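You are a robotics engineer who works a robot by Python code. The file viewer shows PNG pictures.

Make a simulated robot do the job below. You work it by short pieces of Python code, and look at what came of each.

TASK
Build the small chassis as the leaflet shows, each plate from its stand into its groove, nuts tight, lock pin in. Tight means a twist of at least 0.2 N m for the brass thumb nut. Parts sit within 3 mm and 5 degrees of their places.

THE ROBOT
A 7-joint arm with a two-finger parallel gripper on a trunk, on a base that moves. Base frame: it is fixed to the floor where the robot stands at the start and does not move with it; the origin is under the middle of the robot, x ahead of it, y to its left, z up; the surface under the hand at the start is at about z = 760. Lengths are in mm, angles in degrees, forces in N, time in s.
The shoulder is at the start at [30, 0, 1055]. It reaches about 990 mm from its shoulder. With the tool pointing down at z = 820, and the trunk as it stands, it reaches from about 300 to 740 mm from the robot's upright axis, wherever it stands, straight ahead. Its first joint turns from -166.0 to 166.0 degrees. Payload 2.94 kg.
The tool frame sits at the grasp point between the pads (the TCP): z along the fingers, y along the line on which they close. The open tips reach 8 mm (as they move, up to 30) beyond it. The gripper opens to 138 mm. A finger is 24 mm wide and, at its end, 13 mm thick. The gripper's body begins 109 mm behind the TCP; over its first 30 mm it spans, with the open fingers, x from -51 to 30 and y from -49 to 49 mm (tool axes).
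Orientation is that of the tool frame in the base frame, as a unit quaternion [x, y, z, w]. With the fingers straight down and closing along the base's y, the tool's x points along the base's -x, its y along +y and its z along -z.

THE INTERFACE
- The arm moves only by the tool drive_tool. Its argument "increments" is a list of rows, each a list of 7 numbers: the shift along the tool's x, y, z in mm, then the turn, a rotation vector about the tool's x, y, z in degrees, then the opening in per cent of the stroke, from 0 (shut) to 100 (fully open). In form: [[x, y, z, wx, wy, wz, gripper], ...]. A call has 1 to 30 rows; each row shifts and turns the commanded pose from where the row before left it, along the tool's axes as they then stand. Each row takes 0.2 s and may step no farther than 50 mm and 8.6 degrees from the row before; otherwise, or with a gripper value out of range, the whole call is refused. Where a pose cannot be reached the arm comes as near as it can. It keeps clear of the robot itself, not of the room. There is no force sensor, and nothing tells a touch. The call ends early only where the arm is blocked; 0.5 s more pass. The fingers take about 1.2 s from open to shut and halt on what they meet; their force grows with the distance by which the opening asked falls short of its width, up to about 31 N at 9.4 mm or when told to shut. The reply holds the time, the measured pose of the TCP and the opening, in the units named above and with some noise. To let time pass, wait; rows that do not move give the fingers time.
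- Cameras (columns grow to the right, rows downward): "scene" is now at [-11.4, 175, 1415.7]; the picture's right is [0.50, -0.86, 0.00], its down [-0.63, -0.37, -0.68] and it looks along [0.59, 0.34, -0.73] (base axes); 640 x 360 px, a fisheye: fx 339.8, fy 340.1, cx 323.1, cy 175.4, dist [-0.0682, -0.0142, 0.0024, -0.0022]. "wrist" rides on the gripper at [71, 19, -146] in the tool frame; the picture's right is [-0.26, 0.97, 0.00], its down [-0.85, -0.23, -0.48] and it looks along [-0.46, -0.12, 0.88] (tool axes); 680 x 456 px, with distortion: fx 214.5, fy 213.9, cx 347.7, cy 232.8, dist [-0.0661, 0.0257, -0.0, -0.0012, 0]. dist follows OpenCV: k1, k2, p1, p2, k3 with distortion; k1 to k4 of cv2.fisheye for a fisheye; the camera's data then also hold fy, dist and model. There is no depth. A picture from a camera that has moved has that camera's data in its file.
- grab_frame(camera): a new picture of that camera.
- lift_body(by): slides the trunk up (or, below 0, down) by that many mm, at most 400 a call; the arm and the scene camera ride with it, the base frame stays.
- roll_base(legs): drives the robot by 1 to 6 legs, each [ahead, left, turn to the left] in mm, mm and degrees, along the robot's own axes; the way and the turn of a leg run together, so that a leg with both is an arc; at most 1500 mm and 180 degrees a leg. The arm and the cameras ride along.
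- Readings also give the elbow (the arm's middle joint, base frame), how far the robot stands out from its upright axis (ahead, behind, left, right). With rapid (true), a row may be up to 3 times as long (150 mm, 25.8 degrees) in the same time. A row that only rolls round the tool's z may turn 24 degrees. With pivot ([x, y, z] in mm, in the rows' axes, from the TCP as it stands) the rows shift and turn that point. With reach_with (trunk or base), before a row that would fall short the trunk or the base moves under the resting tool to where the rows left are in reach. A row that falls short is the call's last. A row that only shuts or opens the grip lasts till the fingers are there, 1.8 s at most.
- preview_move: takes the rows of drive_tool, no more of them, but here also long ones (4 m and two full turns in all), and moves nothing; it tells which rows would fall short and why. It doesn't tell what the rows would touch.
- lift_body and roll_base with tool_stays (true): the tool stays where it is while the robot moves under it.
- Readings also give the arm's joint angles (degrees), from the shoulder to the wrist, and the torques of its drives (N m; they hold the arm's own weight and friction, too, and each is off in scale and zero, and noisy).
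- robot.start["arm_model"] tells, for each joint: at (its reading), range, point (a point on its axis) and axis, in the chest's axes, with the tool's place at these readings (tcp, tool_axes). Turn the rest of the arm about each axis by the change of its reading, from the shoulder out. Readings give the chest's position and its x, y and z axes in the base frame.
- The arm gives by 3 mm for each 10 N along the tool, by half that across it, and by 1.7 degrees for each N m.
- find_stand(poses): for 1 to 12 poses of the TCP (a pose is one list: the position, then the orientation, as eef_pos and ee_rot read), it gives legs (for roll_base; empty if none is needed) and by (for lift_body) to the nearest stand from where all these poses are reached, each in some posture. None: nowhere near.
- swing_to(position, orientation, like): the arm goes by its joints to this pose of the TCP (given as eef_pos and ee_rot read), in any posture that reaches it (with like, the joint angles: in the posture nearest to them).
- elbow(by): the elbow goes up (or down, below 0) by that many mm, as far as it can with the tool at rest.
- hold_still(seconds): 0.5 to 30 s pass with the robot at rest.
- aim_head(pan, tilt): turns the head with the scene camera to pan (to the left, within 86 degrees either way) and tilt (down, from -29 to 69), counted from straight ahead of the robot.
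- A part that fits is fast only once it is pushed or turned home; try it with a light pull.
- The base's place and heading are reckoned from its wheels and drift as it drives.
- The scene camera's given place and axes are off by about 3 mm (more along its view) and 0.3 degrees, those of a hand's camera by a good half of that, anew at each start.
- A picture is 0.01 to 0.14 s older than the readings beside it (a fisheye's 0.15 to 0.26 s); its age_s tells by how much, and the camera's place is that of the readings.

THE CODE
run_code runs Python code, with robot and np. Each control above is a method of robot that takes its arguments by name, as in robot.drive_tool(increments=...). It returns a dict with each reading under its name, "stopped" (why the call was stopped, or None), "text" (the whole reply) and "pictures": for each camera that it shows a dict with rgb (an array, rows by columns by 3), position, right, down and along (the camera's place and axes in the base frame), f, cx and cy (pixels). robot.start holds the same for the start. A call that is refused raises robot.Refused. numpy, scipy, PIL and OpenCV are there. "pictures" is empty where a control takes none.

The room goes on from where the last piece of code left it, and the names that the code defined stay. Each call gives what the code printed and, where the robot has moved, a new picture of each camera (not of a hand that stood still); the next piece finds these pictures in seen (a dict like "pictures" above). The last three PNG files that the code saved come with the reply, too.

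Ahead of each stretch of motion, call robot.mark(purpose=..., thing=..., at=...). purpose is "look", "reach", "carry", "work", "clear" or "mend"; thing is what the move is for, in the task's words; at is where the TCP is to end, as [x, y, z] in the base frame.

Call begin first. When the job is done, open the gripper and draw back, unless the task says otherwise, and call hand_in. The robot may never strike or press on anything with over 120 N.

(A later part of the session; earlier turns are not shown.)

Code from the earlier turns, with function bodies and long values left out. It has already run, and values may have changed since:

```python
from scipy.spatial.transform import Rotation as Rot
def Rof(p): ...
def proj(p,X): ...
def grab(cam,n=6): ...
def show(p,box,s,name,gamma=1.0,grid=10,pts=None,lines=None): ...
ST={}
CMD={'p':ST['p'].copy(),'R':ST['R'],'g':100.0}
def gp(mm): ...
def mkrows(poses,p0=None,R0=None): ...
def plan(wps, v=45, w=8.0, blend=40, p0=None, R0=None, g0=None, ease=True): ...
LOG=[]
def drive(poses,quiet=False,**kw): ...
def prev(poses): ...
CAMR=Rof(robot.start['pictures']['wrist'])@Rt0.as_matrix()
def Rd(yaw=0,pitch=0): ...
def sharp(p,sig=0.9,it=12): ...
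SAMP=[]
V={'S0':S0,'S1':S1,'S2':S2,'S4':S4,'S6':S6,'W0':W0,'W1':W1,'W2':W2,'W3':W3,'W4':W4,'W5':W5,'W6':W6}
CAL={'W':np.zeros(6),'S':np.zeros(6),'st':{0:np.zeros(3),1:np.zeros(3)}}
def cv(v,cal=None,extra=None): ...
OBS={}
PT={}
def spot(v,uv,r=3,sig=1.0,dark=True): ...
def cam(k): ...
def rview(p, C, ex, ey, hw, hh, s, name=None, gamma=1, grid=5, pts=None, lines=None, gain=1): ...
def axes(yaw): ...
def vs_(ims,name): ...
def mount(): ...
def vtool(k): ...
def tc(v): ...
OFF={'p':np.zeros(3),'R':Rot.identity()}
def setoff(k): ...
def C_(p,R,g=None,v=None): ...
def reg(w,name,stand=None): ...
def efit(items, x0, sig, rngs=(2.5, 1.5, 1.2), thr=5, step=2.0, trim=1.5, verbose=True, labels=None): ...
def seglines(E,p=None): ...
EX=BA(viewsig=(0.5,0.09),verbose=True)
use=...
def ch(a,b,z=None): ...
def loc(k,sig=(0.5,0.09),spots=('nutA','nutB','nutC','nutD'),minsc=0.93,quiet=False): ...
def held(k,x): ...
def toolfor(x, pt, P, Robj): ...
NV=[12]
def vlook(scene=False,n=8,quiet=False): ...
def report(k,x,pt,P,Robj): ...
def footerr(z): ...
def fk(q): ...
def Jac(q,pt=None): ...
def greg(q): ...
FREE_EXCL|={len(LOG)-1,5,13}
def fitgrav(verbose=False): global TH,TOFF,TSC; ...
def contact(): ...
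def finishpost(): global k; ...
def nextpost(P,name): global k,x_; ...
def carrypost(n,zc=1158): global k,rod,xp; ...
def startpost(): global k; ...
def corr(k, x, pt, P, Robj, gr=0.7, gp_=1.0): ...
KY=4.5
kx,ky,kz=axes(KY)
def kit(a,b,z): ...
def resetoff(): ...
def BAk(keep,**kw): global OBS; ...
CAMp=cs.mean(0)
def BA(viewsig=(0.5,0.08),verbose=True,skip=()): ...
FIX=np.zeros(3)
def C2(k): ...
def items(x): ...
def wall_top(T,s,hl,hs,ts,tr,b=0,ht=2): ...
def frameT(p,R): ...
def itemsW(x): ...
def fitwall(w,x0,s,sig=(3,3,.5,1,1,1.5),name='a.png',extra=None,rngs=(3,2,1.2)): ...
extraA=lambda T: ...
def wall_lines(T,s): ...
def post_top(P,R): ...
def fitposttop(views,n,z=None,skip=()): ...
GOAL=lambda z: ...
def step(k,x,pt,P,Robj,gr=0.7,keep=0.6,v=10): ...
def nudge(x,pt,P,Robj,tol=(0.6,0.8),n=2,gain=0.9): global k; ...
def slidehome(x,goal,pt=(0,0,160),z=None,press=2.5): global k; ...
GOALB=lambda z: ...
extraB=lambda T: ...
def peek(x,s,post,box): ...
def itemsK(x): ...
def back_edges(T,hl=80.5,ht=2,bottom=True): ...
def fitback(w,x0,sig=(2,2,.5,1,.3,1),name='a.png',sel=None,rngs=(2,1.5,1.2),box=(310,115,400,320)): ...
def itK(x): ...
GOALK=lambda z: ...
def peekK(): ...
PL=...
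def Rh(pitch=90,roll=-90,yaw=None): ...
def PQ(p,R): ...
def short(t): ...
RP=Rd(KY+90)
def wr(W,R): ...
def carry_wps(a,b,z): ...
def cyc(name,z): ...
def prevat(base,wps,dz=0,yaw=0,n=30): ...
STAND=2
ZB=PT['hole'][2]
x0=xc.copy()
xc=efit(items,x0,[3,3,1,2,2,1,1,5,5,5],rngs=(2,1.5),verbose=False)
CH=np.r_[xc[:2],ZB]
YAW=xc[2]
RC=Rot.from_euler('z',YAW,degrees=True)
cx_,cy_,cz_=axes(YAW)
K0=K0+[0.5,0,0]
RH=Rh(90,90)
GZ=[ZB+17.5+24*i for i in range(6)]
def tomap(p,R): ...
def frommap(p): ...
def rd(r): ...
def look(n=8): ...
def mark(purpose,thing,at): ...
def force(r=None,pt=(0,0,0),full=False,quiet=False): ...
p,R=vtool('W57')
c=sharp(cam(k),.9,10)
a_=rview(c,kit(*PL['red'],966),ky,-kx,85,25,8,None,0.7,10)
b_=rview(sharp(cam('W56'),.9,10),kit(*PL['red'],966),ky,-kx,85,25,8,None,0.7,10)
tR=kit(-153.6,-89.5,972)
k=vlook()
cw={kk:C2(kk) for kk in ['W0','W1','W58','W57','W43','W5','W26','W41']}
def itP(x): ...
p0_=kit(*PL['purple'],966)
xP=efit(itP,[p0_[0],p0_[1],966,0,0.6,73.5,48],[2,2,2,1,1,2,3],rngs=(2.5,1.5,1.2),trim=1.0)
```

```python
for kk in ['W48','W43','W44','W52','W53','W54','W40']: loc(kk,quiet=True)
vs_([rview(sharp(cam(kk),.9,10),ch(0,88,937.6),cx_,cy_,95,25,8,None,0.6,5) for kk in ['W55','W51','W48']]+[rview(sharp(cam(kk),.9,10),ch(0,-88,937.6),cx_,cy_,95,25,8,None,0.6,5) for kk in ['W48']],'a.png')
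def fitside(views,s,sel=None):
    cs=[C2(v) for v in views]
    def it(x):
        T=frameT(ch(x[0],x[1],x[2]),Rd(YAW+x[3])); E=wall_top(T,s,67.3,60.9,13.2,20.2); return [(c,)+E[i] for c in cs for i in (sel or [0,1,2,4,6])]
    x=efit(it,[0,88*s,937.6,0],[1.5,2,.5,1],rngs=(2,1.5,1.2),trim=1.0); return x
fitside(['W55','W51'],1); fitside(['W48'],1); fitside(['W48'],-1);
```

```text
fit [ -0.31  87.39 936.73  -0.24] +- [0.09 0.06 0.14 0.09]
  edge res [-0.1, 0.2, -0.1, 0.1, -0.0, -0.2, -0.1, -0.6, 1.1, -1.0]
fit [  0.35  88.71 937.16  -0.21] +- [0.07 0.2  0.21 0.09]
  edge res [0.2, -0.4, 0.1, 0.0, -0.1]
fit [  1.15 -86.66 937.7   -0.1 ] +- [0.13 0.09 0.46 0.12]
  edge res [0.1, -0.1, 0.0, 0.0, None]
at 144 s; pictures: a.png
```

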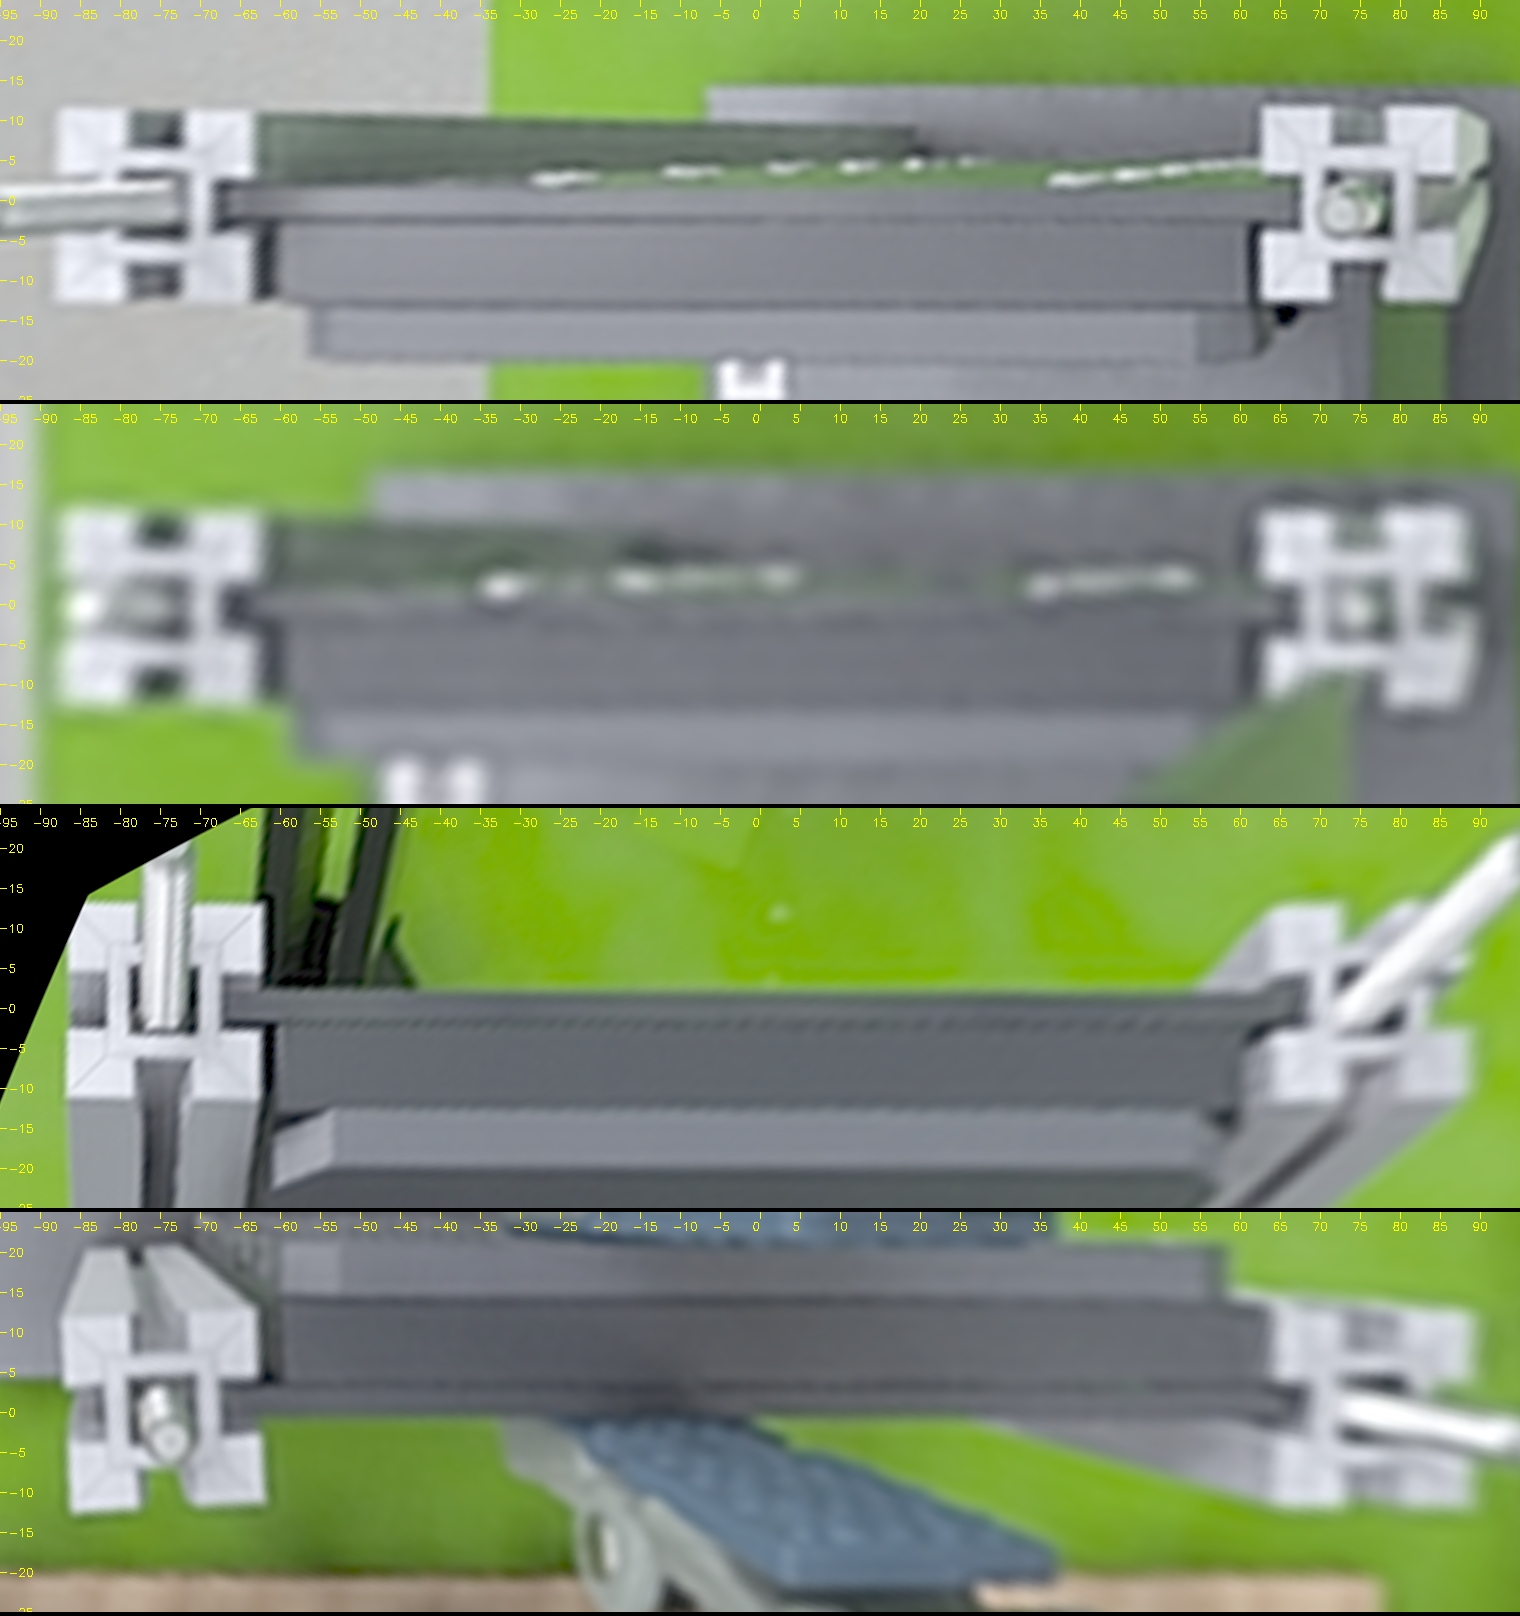

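```python
PW,PS,PLEN=73.8,56.0,197.2
def plate_edges(T):
    return [(T(16,-2.25,0),T(29,-2.25,0)),(T(16,2.25,0),T(29,2.25,0)),(T(30,-2.2,0),T(30,2.2,0)),(T(55,-2,PS),T(PW-1,-2,PS)),(T(33,2,PS),T(PW-1,2,PS)),(T(PW,-2,PS),T(PW,2,PS)),(T(PW,2,PS+10),T(PW,2,PLEN-10)),(T(55,2,PLEN),T(0,2,PLEN)),(T(PW-1,2,PLEN),T(58,2,PLEN))]
def fitplate(w,x0,sig=(2,.5,.5,.8,.3,.5),name='a.png',sel=None,rngs=(2,1.5,1.2),box=(310,100,385,215),gamma=0.6):
    p=tc(w); p['cache']=w.setdefault('cache',{})
    def it(x):
        E=plate_edges(frameT(x[:3],Rot.from_rotvec(x[3:6],degrees=True))); return [(p,)+E[i] for i in (sel or range(len(E)))]
    x=efit(it,x0,sig,rngs=rngs,trim=1.0)
    if name: show(sharp(w,.9,8),box,9,name,gamma,10,lines=seglines(it(x)))
    return x
def inhand(k,top):
    p,R=vtool(k); return np.r_[R.inv().apply(top-p),(R.inv()*Rd(KY+90-0.15)).as_rotvec(degrees=True)]
x0=inhand(k,kit(-153.6,-89.6,967.2)); print(x0); x0[1]=0; x0[5]=0
xr=fitplate(V[k],x0,sel=[0,1,2,3,4,5,6,7])
def carry_wps(p0,z,x):
    pe,Re=toolfor(x,[0,0,PLEN],ch(-100,0,z),RH)
    return [(p0+[0,0,45],None,0,24),(np.r_[p0[:2],1190],None,0,42),C_(wr([185,665,1330],Rh(48,90)),Rh(48,90),0),C_(ch(-235,0,1050),Rh(86,90),0),C_(np.r_[(pe-8*cx_)[:2],max(z+40,930)],Re,0),C_(pe,Re,0,30)]
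def clear(ps,x):
    worst=1e9
    for p,R,g in ps:
        P=np.array([p+R.apply(x[:3]+[a,0,b]) for a in np.linspace(-74,74,5) for b in np.linspace(0,197,6)]); c=RC.inv().apply(P-CH); c[:,2]=P[:,2]
        dch=np.linalg.norm(np.maximum(np.abs(c-[0,0,867])-[87,100,89],0),axis=1).min()
        kk=np.c_[(P-K0)@kx,(P-K0)@ky,P[:,2]]; dk=np.linalg.norm(np.maximum(np.abs(kk-[-155,-8,868])-[72,155,100],0),axis=1).min()
        print(p.round(),'far',(p+R.apply([0,0,200])).round(),'chassis %.0f kit %.0f'%(dch,dk))
ps=plan(carry_wps(CMD['p'].copy(),GZ[0],xr),v=44,w=7.5,blend=[3,20,60,50,25]); clear(ps,xr); prev(ps)
```

```text
[-1.21  0.33  4.93  0.07 -0.27 -0.02]
fit [-0.68  0.    4.99 -0.59 -0.26  0.42] +- [0.2  0.13 0.47 0.19 0.12 0.26]
  edge res [0.4, -0.2, 0.1, -0.1, 0.1, -0.6, 0.1, None]
[376. 297. 984.] far [376. 297. 784.] chassis 235 kit 0
[ 376.  297. 1008.] far [376. 297. 808.] chassis 235 kit 0
[ 376.  297. 1043.] far [376. 297. 843.] chassis 235 kit 0
[ 376.  297. 1085.] far [376. 297. 885.] chassis 235 kit 0
[ 376.  297. 1127.] far [376. 297. 927.] chassis 235 kit 0
[ 376.  297. 1169.] far [376. 297. 969.] chassis 235 kit 0
[ 377.  319. 1188.] far [386. 320. 988.] chassis 216 kit 18
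[ 378.  363. 1183.] far [406. 365. 985.] chassis 172 kit 15
[ 379.  406. 1178.] far [426. 410. 984.] chassis 129 kit 14
[ 380.  450. 1173.] far [445. 455. 984.] chassis 87 kit 18
[ 381.  493. 1169.] far [464. 500. 987.] chassis 49 kit 38
[ 382.  537. 1164.] far [482. 545. 991.] chassis 33 kit 59
[ 383.  581. 1159.] far [499. 590. 996.] chassis 39 kit 79
[ 385.  624. 1154.] far [ 515.  635. 1003.] chassis 51 kit 96
[ 377.  660. 1147.] far [ 522.  671. 1009.] chassis 60 kit 114
[ 355.  680. 1134.] far [ 514.  693. 1014.] chassis 62 kit 121
[ 318.  685. 1118.] far [ 491.  699. 1017.] chassis 60 kit 114
[ 278.  687. 1100.] far [ 461.  702. 1021.] chassis 64 kit 111
[ 238.  690. 1082.] far [ 430.  705. 1026.] chassis 69 kit 110
[ 199.  692. 1064.] far [ 395.  707. 1031.] chassis 74 kit 116
[ 165.  692. 1038.] far [ 364.  708. 1026.] chassis 69 kit 116
[ 139.  691. 1005.] far [338. 707. 997.] chassis 41 kit 105
[115. 689. 968.] far [315. 704. 965.] chassis 9 kit 101
[ 95. 688. 931.] far [295. 702. 934.] chassis 18 kit 100
[ 93. 688. 900.] far [293. 702. 903.] chassis 20 kit 100
[ 95. 688. 871.] far [295. 702. 873.] chassis 18 kit 100
[ 97. 688. 841.] far [296. 703. 843.] chassis 16 kit 100
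[ 99. 688. 811.] far [298. 703. 813.] chassis 14 kit 100
[100. 688. 796.] far [299. 703. 798.] chassis 13 kit 100
29 would fall short: row 27, 28, 29 (row 27: joint 2, 3 at its end (1 is at the shoulder); short by 33.0 mm and 0.0 degrees; another posture of the arm reaches the last pose; with reach_with the robot looks for a place from which the rows are in reach)
at 144 s; pictures: scene, wrist, a.png
```

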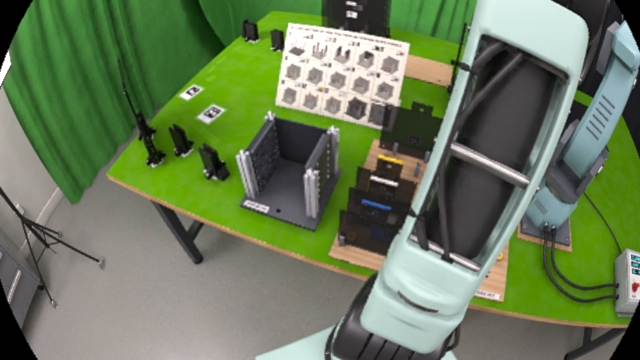

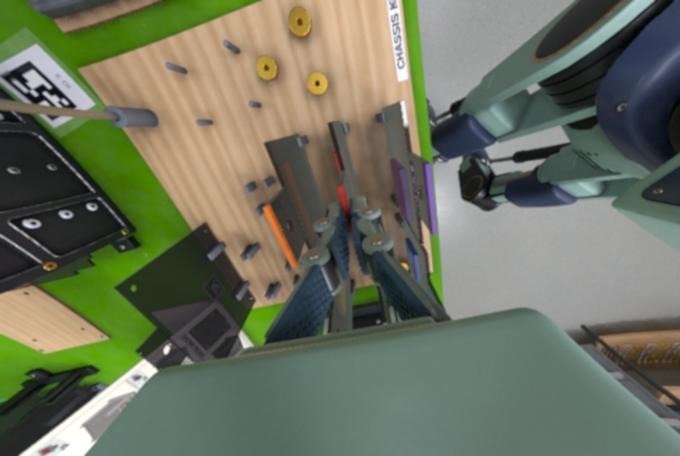

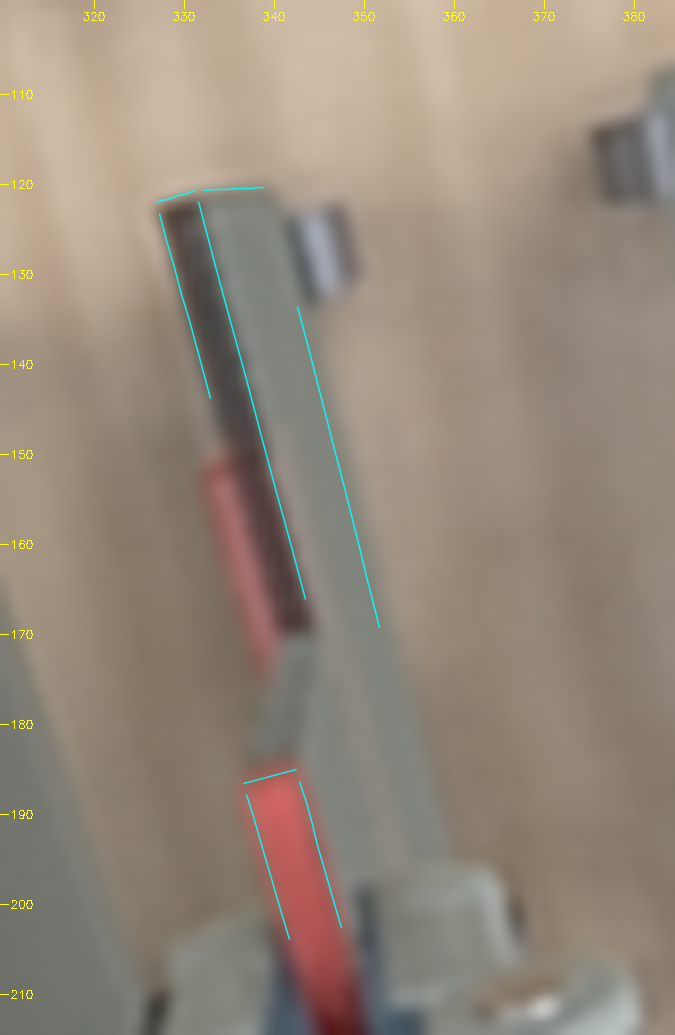

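```python
def carry_wps(p0,z,x,W1=(260,720,1370),th1=40,W2=(-40,735,1130),th2=80):
    pe,Re=toolfor(x,[0,0,PLEN],ch(-100,0,z),RH)
    return [(p0+[0,0,45],None,0,24),(np.r_[p0[:2],1198],None,0,42),C_(wr(W1,Rh(th1,90)),Rh(th1,90),0),C_(wr(W2,Rh(th2,90)),Rh(th2,90),0),C_(np.r_[(pe-14*cx_)[:2],max(z+40,965)],Re,0),C_(pe,Re,0,36)]
def pv(ps):
    ps=ps if len(ps)<=30 else [ps[int(round(i))] for i in np.linspace(0,len(ps)-1,30)]
    return short(robot.preview_move(increments=mkrows(ps))['text'])
for W1_,th1,W2_,th2 in [((260,720,1370),40,(-40,735,1130),80),((300,740,1360),35,(0,780,1150),75),((230,760,1300),50,(-60,760,1080),85),((330,700,1400),25,(60,800,1200),65),((185,665,1330),48,(-100,680,1070),86),((250,680,1280),60,(0,720,1060),90)]:
    ps=plan(carry_wps(CMD['p'].copy(),GZ[0],xr,W1_,th1,W2_,th2),v=46,w=7.5,blend=[3,20,60,50,25]); ps2=ps+[(ps[-1][0]+cx_*d_,ps[-1][1],0.) for d_ in(60,120,172)]
    print(W1_,W2_,len(ps),pv(ps2))
```

```text
(260, 720, 1370) (-40, 735, 1130) 32 OK
(300, 740, 1360) (0, 780, 1150) 33 OK
(230, 760, 1300) (-60, 760, 1080) 32 OK
(330, 700, 1400) (60, 800, 1200) 33 OK
(185, 665, 1330) (-100, 680, 1070) 29 OK
(250, 680, 1280) (0, 720, 1060) 31 OK
at 144 s; pictures: scene, wrist
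```

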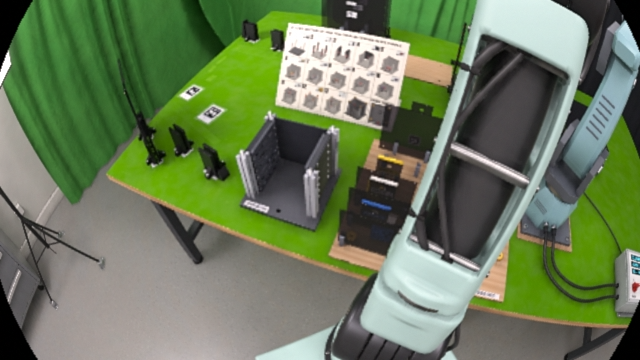

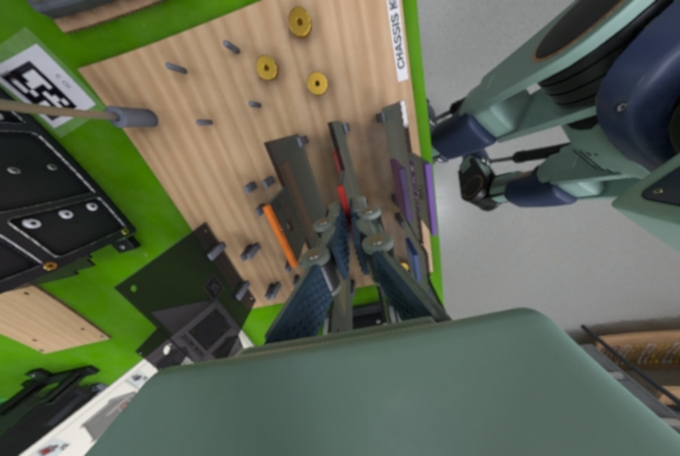

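```python
OFF['p']=np.array([0.3,-0.8,0.]); OFF['R']=Rot.from_rotvec([-0.15,0.05,-0.1],degrees=True)
mark('carry','red plate',ch(-129,0,GZ[0]))
wps=carry_wps(CMD['p'].copy(),GZ[0],xr,(280,730,1360),40,(-30,750,1130),80)
ps=plan(wps[:-1],v=46,w=7.5,blend=[3,20,60,50]); clear(ps[5:],xr); print(pv(ps))
assert pv(ps)=='OK'
drive(ps); contact(); print(ST['r']['elbow'])
k=vlook(scene=True)
ps=plan([wps[-1],(wps[-1][0]+172*cx_,None,0)],v=30); print(pv(ps))
show(sharp(V[k],.9,8),(200,40,520,330),4,'a.png',0.6,20)
```

```text
[ 376.  297. 1169.] far [376. 297. 969.] chassis 235 kit 0
[ 379.  312. 1196.] far [383. 312. 996.] chassis 224 kit 26
[ 386.  356. 1192.] far [405. 358. 993.] chassis 180 kit 23
[ 394.  401. 1187.] far [426. 404. 990.] chassis 136 kit 20
[ 402.  446. 1183.] far [448. 450. 988.] chassis 93 kit 23
[ 410.  491. 1178.] far [470. 496. 987.] chassis 53 kit 42
[ 418.  536. 1173.] far [491. 542. 987.] chassis 29 kit 66
[ 426.  581. 1169.] far [511. 588. 988.] chassis 33 kit 89
[ 434.  627. 1164.] far [532. 634. 990.] chassis 50 kit 108
[ 441.  672. 1159.] far [552. 680. 993.] chassis 71 kit 139
[ 445.  713. 1154.] far [566. 723. 995.] chassis 88 kit 169
[ 430.  740. 1145.] far [566. 750. 999.] chassis 89 kit 185
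[ 397.  751. 1134.] far [ 551.  763. 1006.] chassis 83 kit 184
[ 357.  756. 1121.] far [ 526.  769. 1015.] chassis 72 kit 180
[ 316.  761. 1108.] far [ 497.  775. 1025.] chassis 70 kit 181
[ 275.  766. 1095.] far [ 466.  781. 1036.] chassis 80 kit 184
[ 237.  764. 1078.] far [ 433.  779. 1044.] chassis 88 kit 185
[ 202.  751. 1056.] far [ 400.  767. 1029.] chassis 73 kit 168
[ 169.  733. 1030.] far [ 367.  748. 1012.] chassis 55 kit 147
[ 136.  714. 1004.] far [335. 729. 994.] chassis 38 kit 127
[102. 696. 978.] far [302. 710. 976.] chassis 22 kit 108
[ 86. 686. 965.] far [285. 701. 967.] chassis 29 kit 100
OK
t 150.2 p [ 86.83 684.99 962.8 ] dp [ 0.94 -1.48 -2.2 ] dR [-0.22  0.2  -0.26] gap 4.5 q [-61.3, 60.1, 10.9, 119.5, -66.9, 99.4, 92.4] tq [0.39, -17.04, -1.04, -0.53, 0.2, 2.36, -0.1] chest [-10.5, 331.1, 1156.0]
[-124.2, 658.6, 1303.5]
loc W59 [-0.    0.01  0.27 -0.   -0.14  0.01] {'L5': [-0.1, 0.0]}
vis tool [ 86.25 685.51 962.7 ] off [ 0.36 -0.95 -2.3 ] [-0.26  0.12 -0.11]
OK
at 150 s; pictures: scene, wrist, a.png
```

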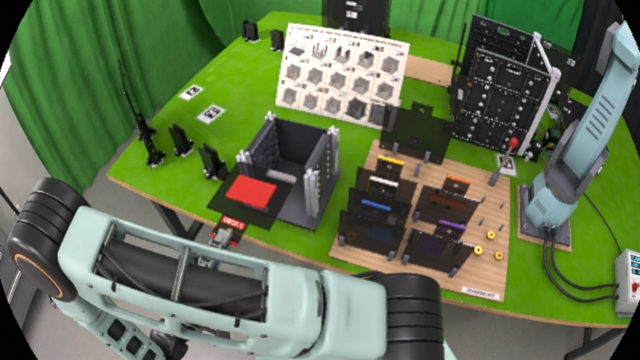

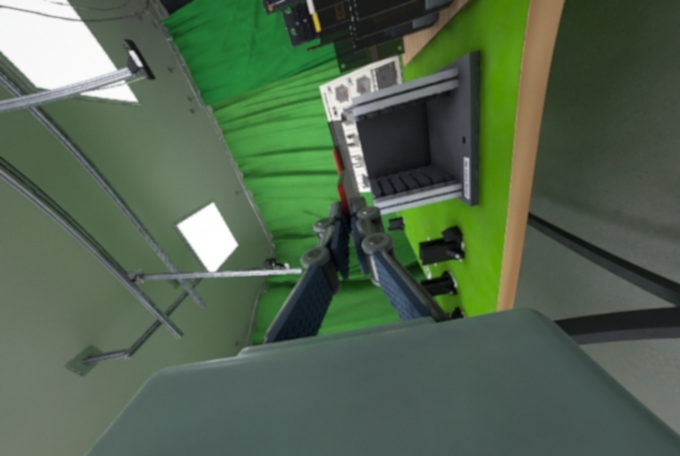

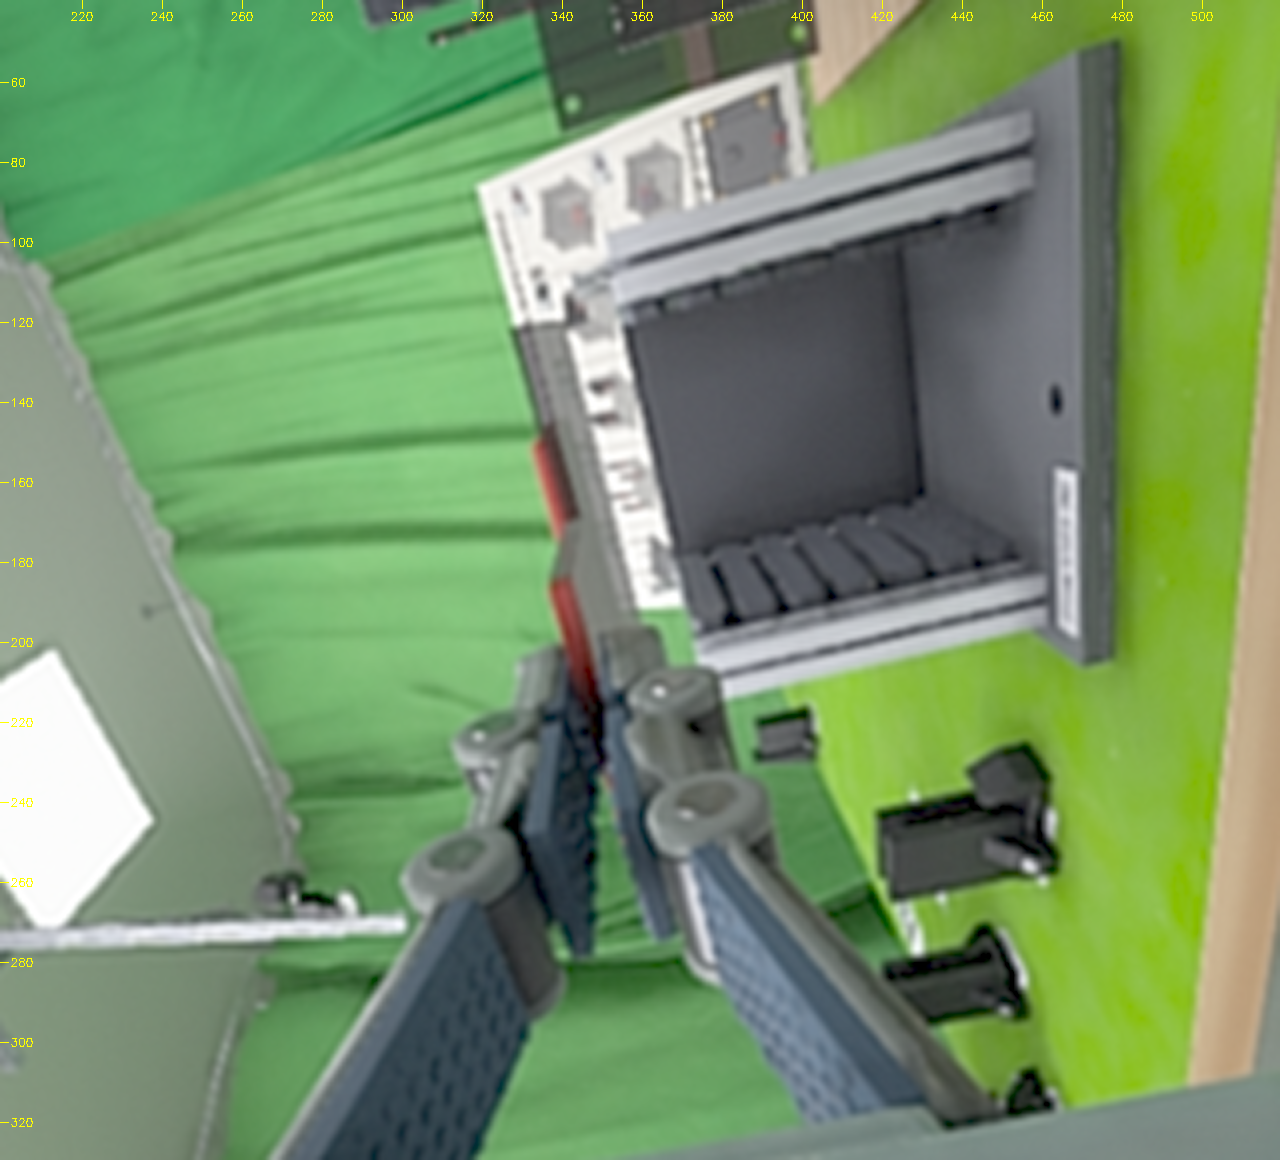

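```python
xr=fitplate(V[k],xr,sig=(1,.5,.5,1,.3,.5),sel=[0,1,2,3,4,5,6,7,8],name='a.png')
PO={'FR':np.array([0.3,0.3]),'FL':np.array([0.2,-0.3])}; BT=15.0
def front_edges(zr=(790,930),base=True,tops=True):
    E=[]
    for n,s in [('FR',-1),('FL',1)]:
        a=-87+PO[n][0]; b=88*s+PO[n][1]
        for db in ([-12.1,-3.4,3.4,12.1] if s<0 else [12.1,3.4,-3.4]): E.append((ch(a,b+db,zr[0]),ch(a,b+db,zr[1])))
        if tops: E+=[(ch(a,b-12,ZB+160),ch(a,b-4,ZB+160)),(ch(a,b+4,ZB+160),ch(a,b+12,ZB+160))]
    if base: E+=[(ch(-118,-108,ZB),ch(-118,20,ZB)),(ch(-118,-108,ZB-BT),ch(-118,108,ZB-BT)),(ch(-118,-110.2,ZB),ch(-118,-110.2,ZB-BT)),(ch(-118,110.2,ZB),ch(-118,110.2,ZB-BT))]
    return E
def locE(k,E,sig=(0.6,0.1),rngs=(2,1.5,1.2),verbose=True,pts=True):
    V[k].setdefault('cache',{})
    x=efit(lambda x:[(c,A,B) for c in [cv(V[k],None,x)] for A,B in E],np.zeros(6),np.repeat(sig,3),rngs=rngs,verbose=verbose,trim=1.0); EX[k]=x; return x
def showE(k,E,box,s,name,gamma=0.6,more=()):
    c=cam(k); show(sharp(V[k],.9,8),box,s,name,gamma,10,lines=[proj(c,A+np.linspace(0,1,8)[:,None]*(B-A)) for A,B in list(E)+list(more)])
locE(k,front_edges()); 
ribs=[(ch(-61,s*68.5,z+dz),ch(-61,s*74,z+dz)) for z in GZ for dz in(-6,6) for s in(1,-1)]
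showE(k,front_edges(),(335,40,495,225),7,'b.png',more=ribs)
sk='S'+k[1:]; po,Ro=held(k,xr); T=frameT(po,Ro); out=[T(30,-2,0),T(30,-2,PS),T(PW,-2,PS),T(PW,-2,PLEN),T(-PW,-2,PLEN),T(-PW,-2,PS),T(-30,-2,PS),T(-30,-2,0)]
show(sharp(V[sk],.8,8),(195,150,305,260),9,'c.png',0.6,10,lines=[proj(cam(sk),np.array(out))])
print(report(k,xr,[0,0,PLEN],ch(-100,0,GZ[0]),RH))
```

```text
fit [-0.63  0.36  5.14 -1.23 -0.13 -0.31] +- [0.27 0.11 0.49 0.04 0.15 0.13]
  edge res [-0.2, 0.1, None, 0.1, -0.3, -0.0, 0.0, -0.0, 0.2]
fit [ 1.27 -0.18  0.72  0.1  -0.17 -0.12] +- [0.35 0.43 0.46 0.06 0.07 0.06]
  edge res [-1.0, 0.1, None, -0.0, 0.8, -0.5, 0.1, -0.6, 0.4, -0.2, None, None, 0.2, 0.1, 0.8]
err (chassis axes) [-12.41  -1.84 164.82] tilt [-0.73  0.68 -0.28]
(array([-12.23,  -2.77, 164.82]), array([-0.78,  0.62, -0.28]))
at 150 s; pictures: a.png, b.png, c.png
```

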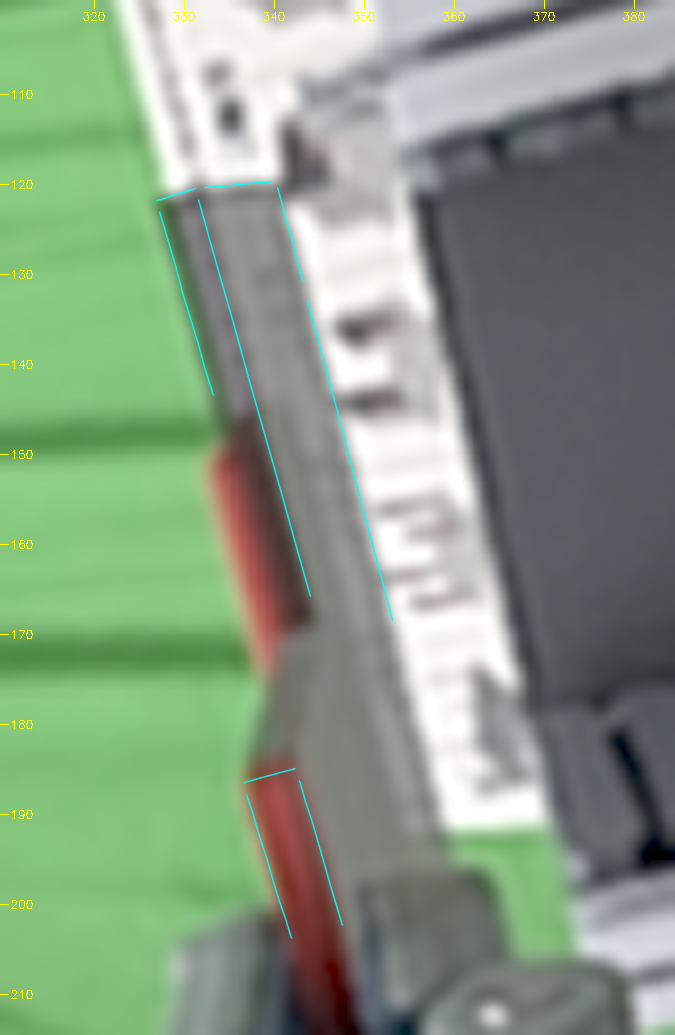

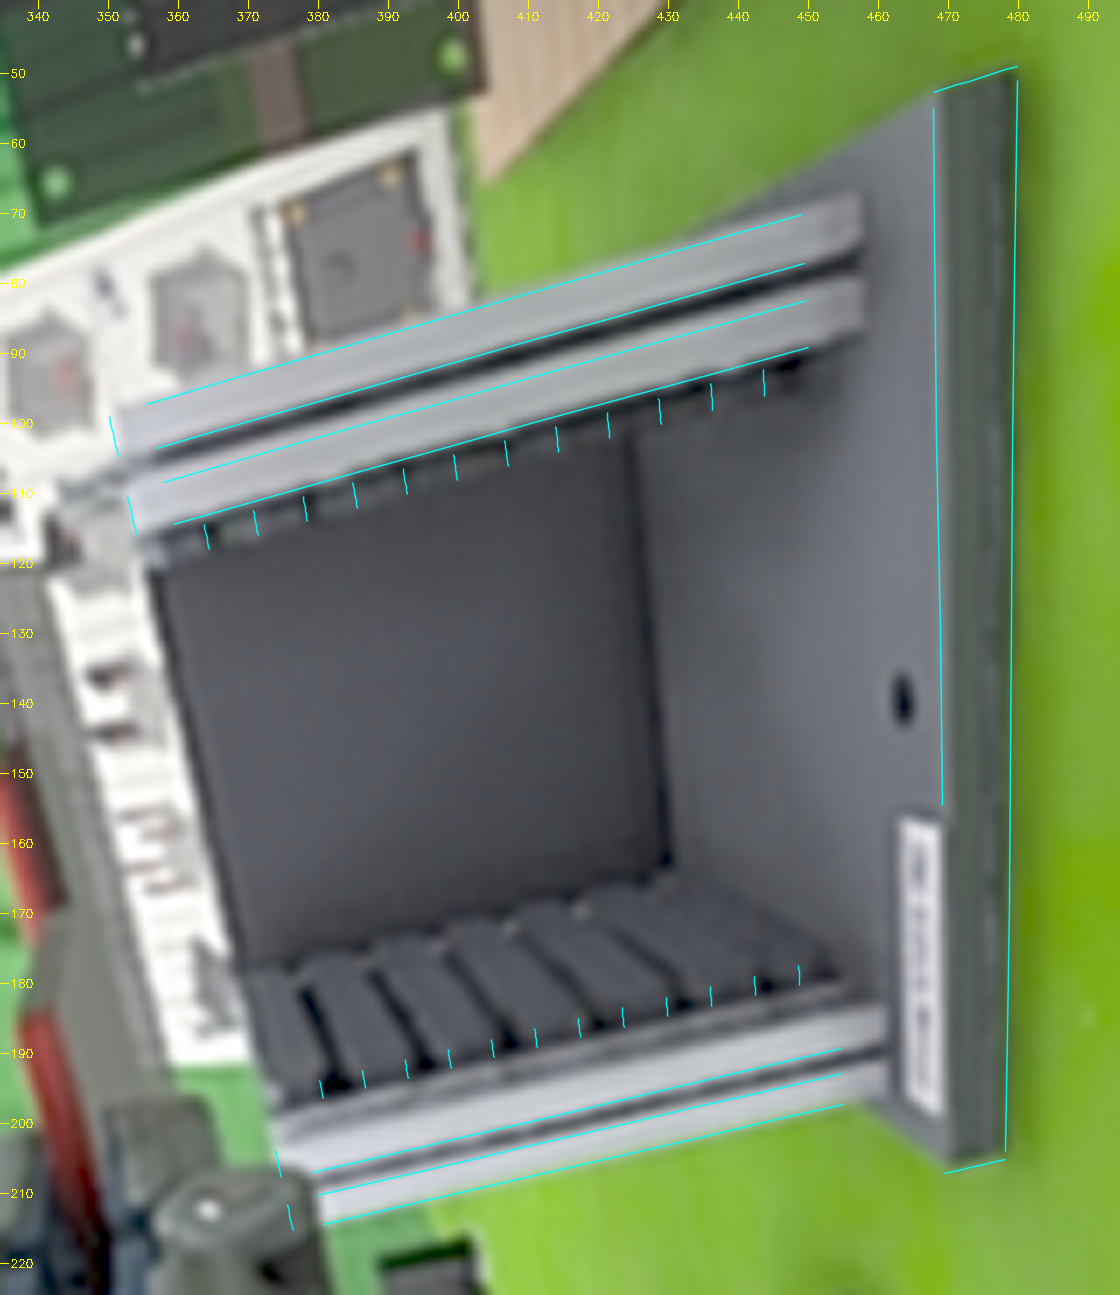

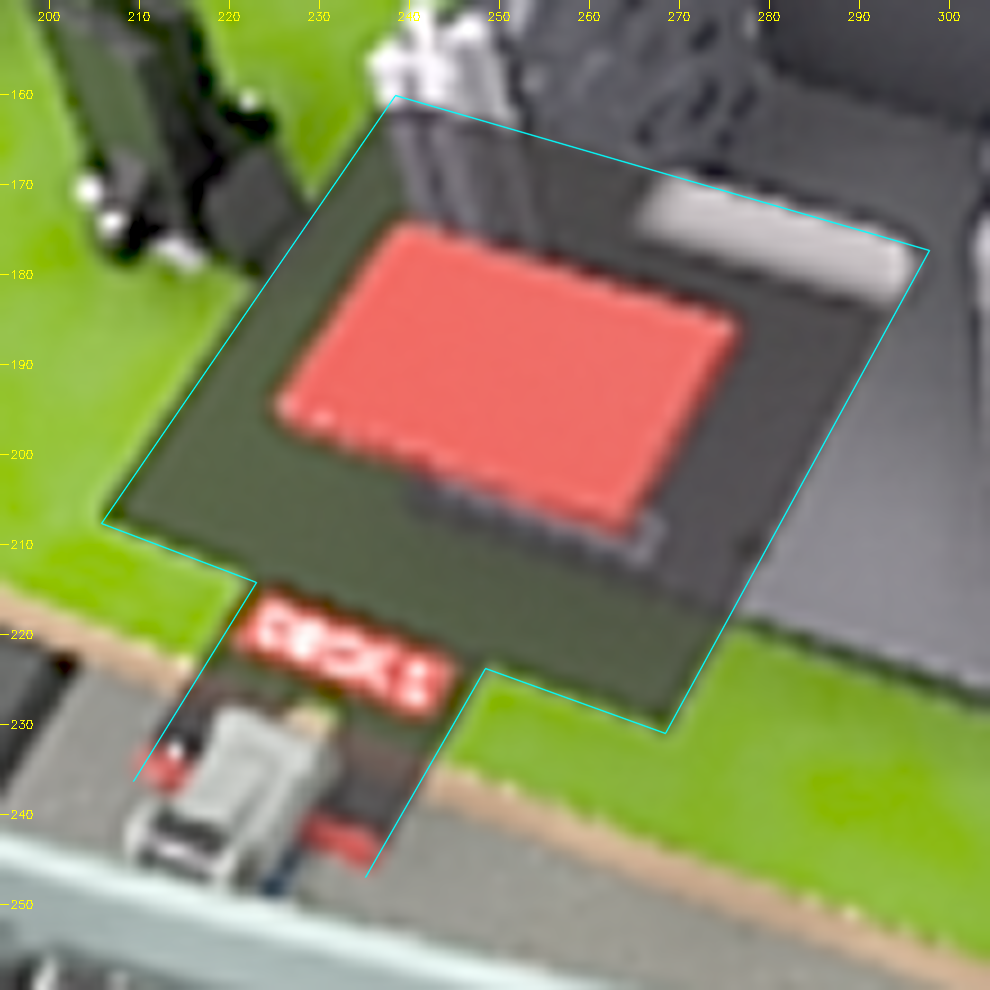

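```python
PP=[0,0,PLEN]; setoff(k); OFF['p']=np.array([0.5,-0.5,-1.5]); OFF['R']=Rot.from_rotvec([-0.2,0.05,-0.15],degrees=True)
pe,Re=toolfor(xr,PP,ch(-100,0,GZ[0]),RH)
ps=plan([C_(pe+[0,0,25]-3*cx_,Re,0,36),C_(pe,Re,0,14)],blend=8); assert pv(ps)=='OK'
drive(ps); contact()
def flook(scene=False,n=10):
    global k
    k='W%d'%NV[0]; reg(look(n),k); EX[k]=np.zeros(6)
    if scene: s='S%d'%NV[0]; reg(grab('scene',8),s); loc(s,quiet=True)
    NV[0]+=1; return k
flook(True); 
showE(k,front_edges(),(225,85,400,260),7,'a.png',more=ribs)
show(sharp(V[k],.9,10),(225,85,400,260),7,'b.png',0.55,10)
report(k,xr,PP,ch(-100,0,GZ[0]),RH); force(pt=(0,0,100));
```

```text
vis tool [ 87.7  684.96 963.38] off [ 1.81 -1.51 -1.62] [-0.16  0.09 -0.24]
t 151.9 p [100.97 687.23 794.1 ] dp [ 1.48 -0.01 -3.57] dR [-0.    0.12  0.25] gap 4.5 q [-63.1, 87.1, 6.5, 99.1, -70.3, 95.3, 98.5] tq [0.2, -18.47, -1.3, 0.54, 0.36, 2.2, -0.07] chest [-9.3, 332.8, 1153.4]
err (chassis axes) [ 1.71  1.56 -2.85] tilt [0.22 0.1  0.56]
force on tool (chassis axes) [ 1.4  0.2 -1.8] moment [-0.    0.01 -0.07] dtq [ 0.11 -0.32  0.37  0.24  0.06  0.73  0.02]
at 152 s; pictures: scene, wrist, a.png, b.png
```

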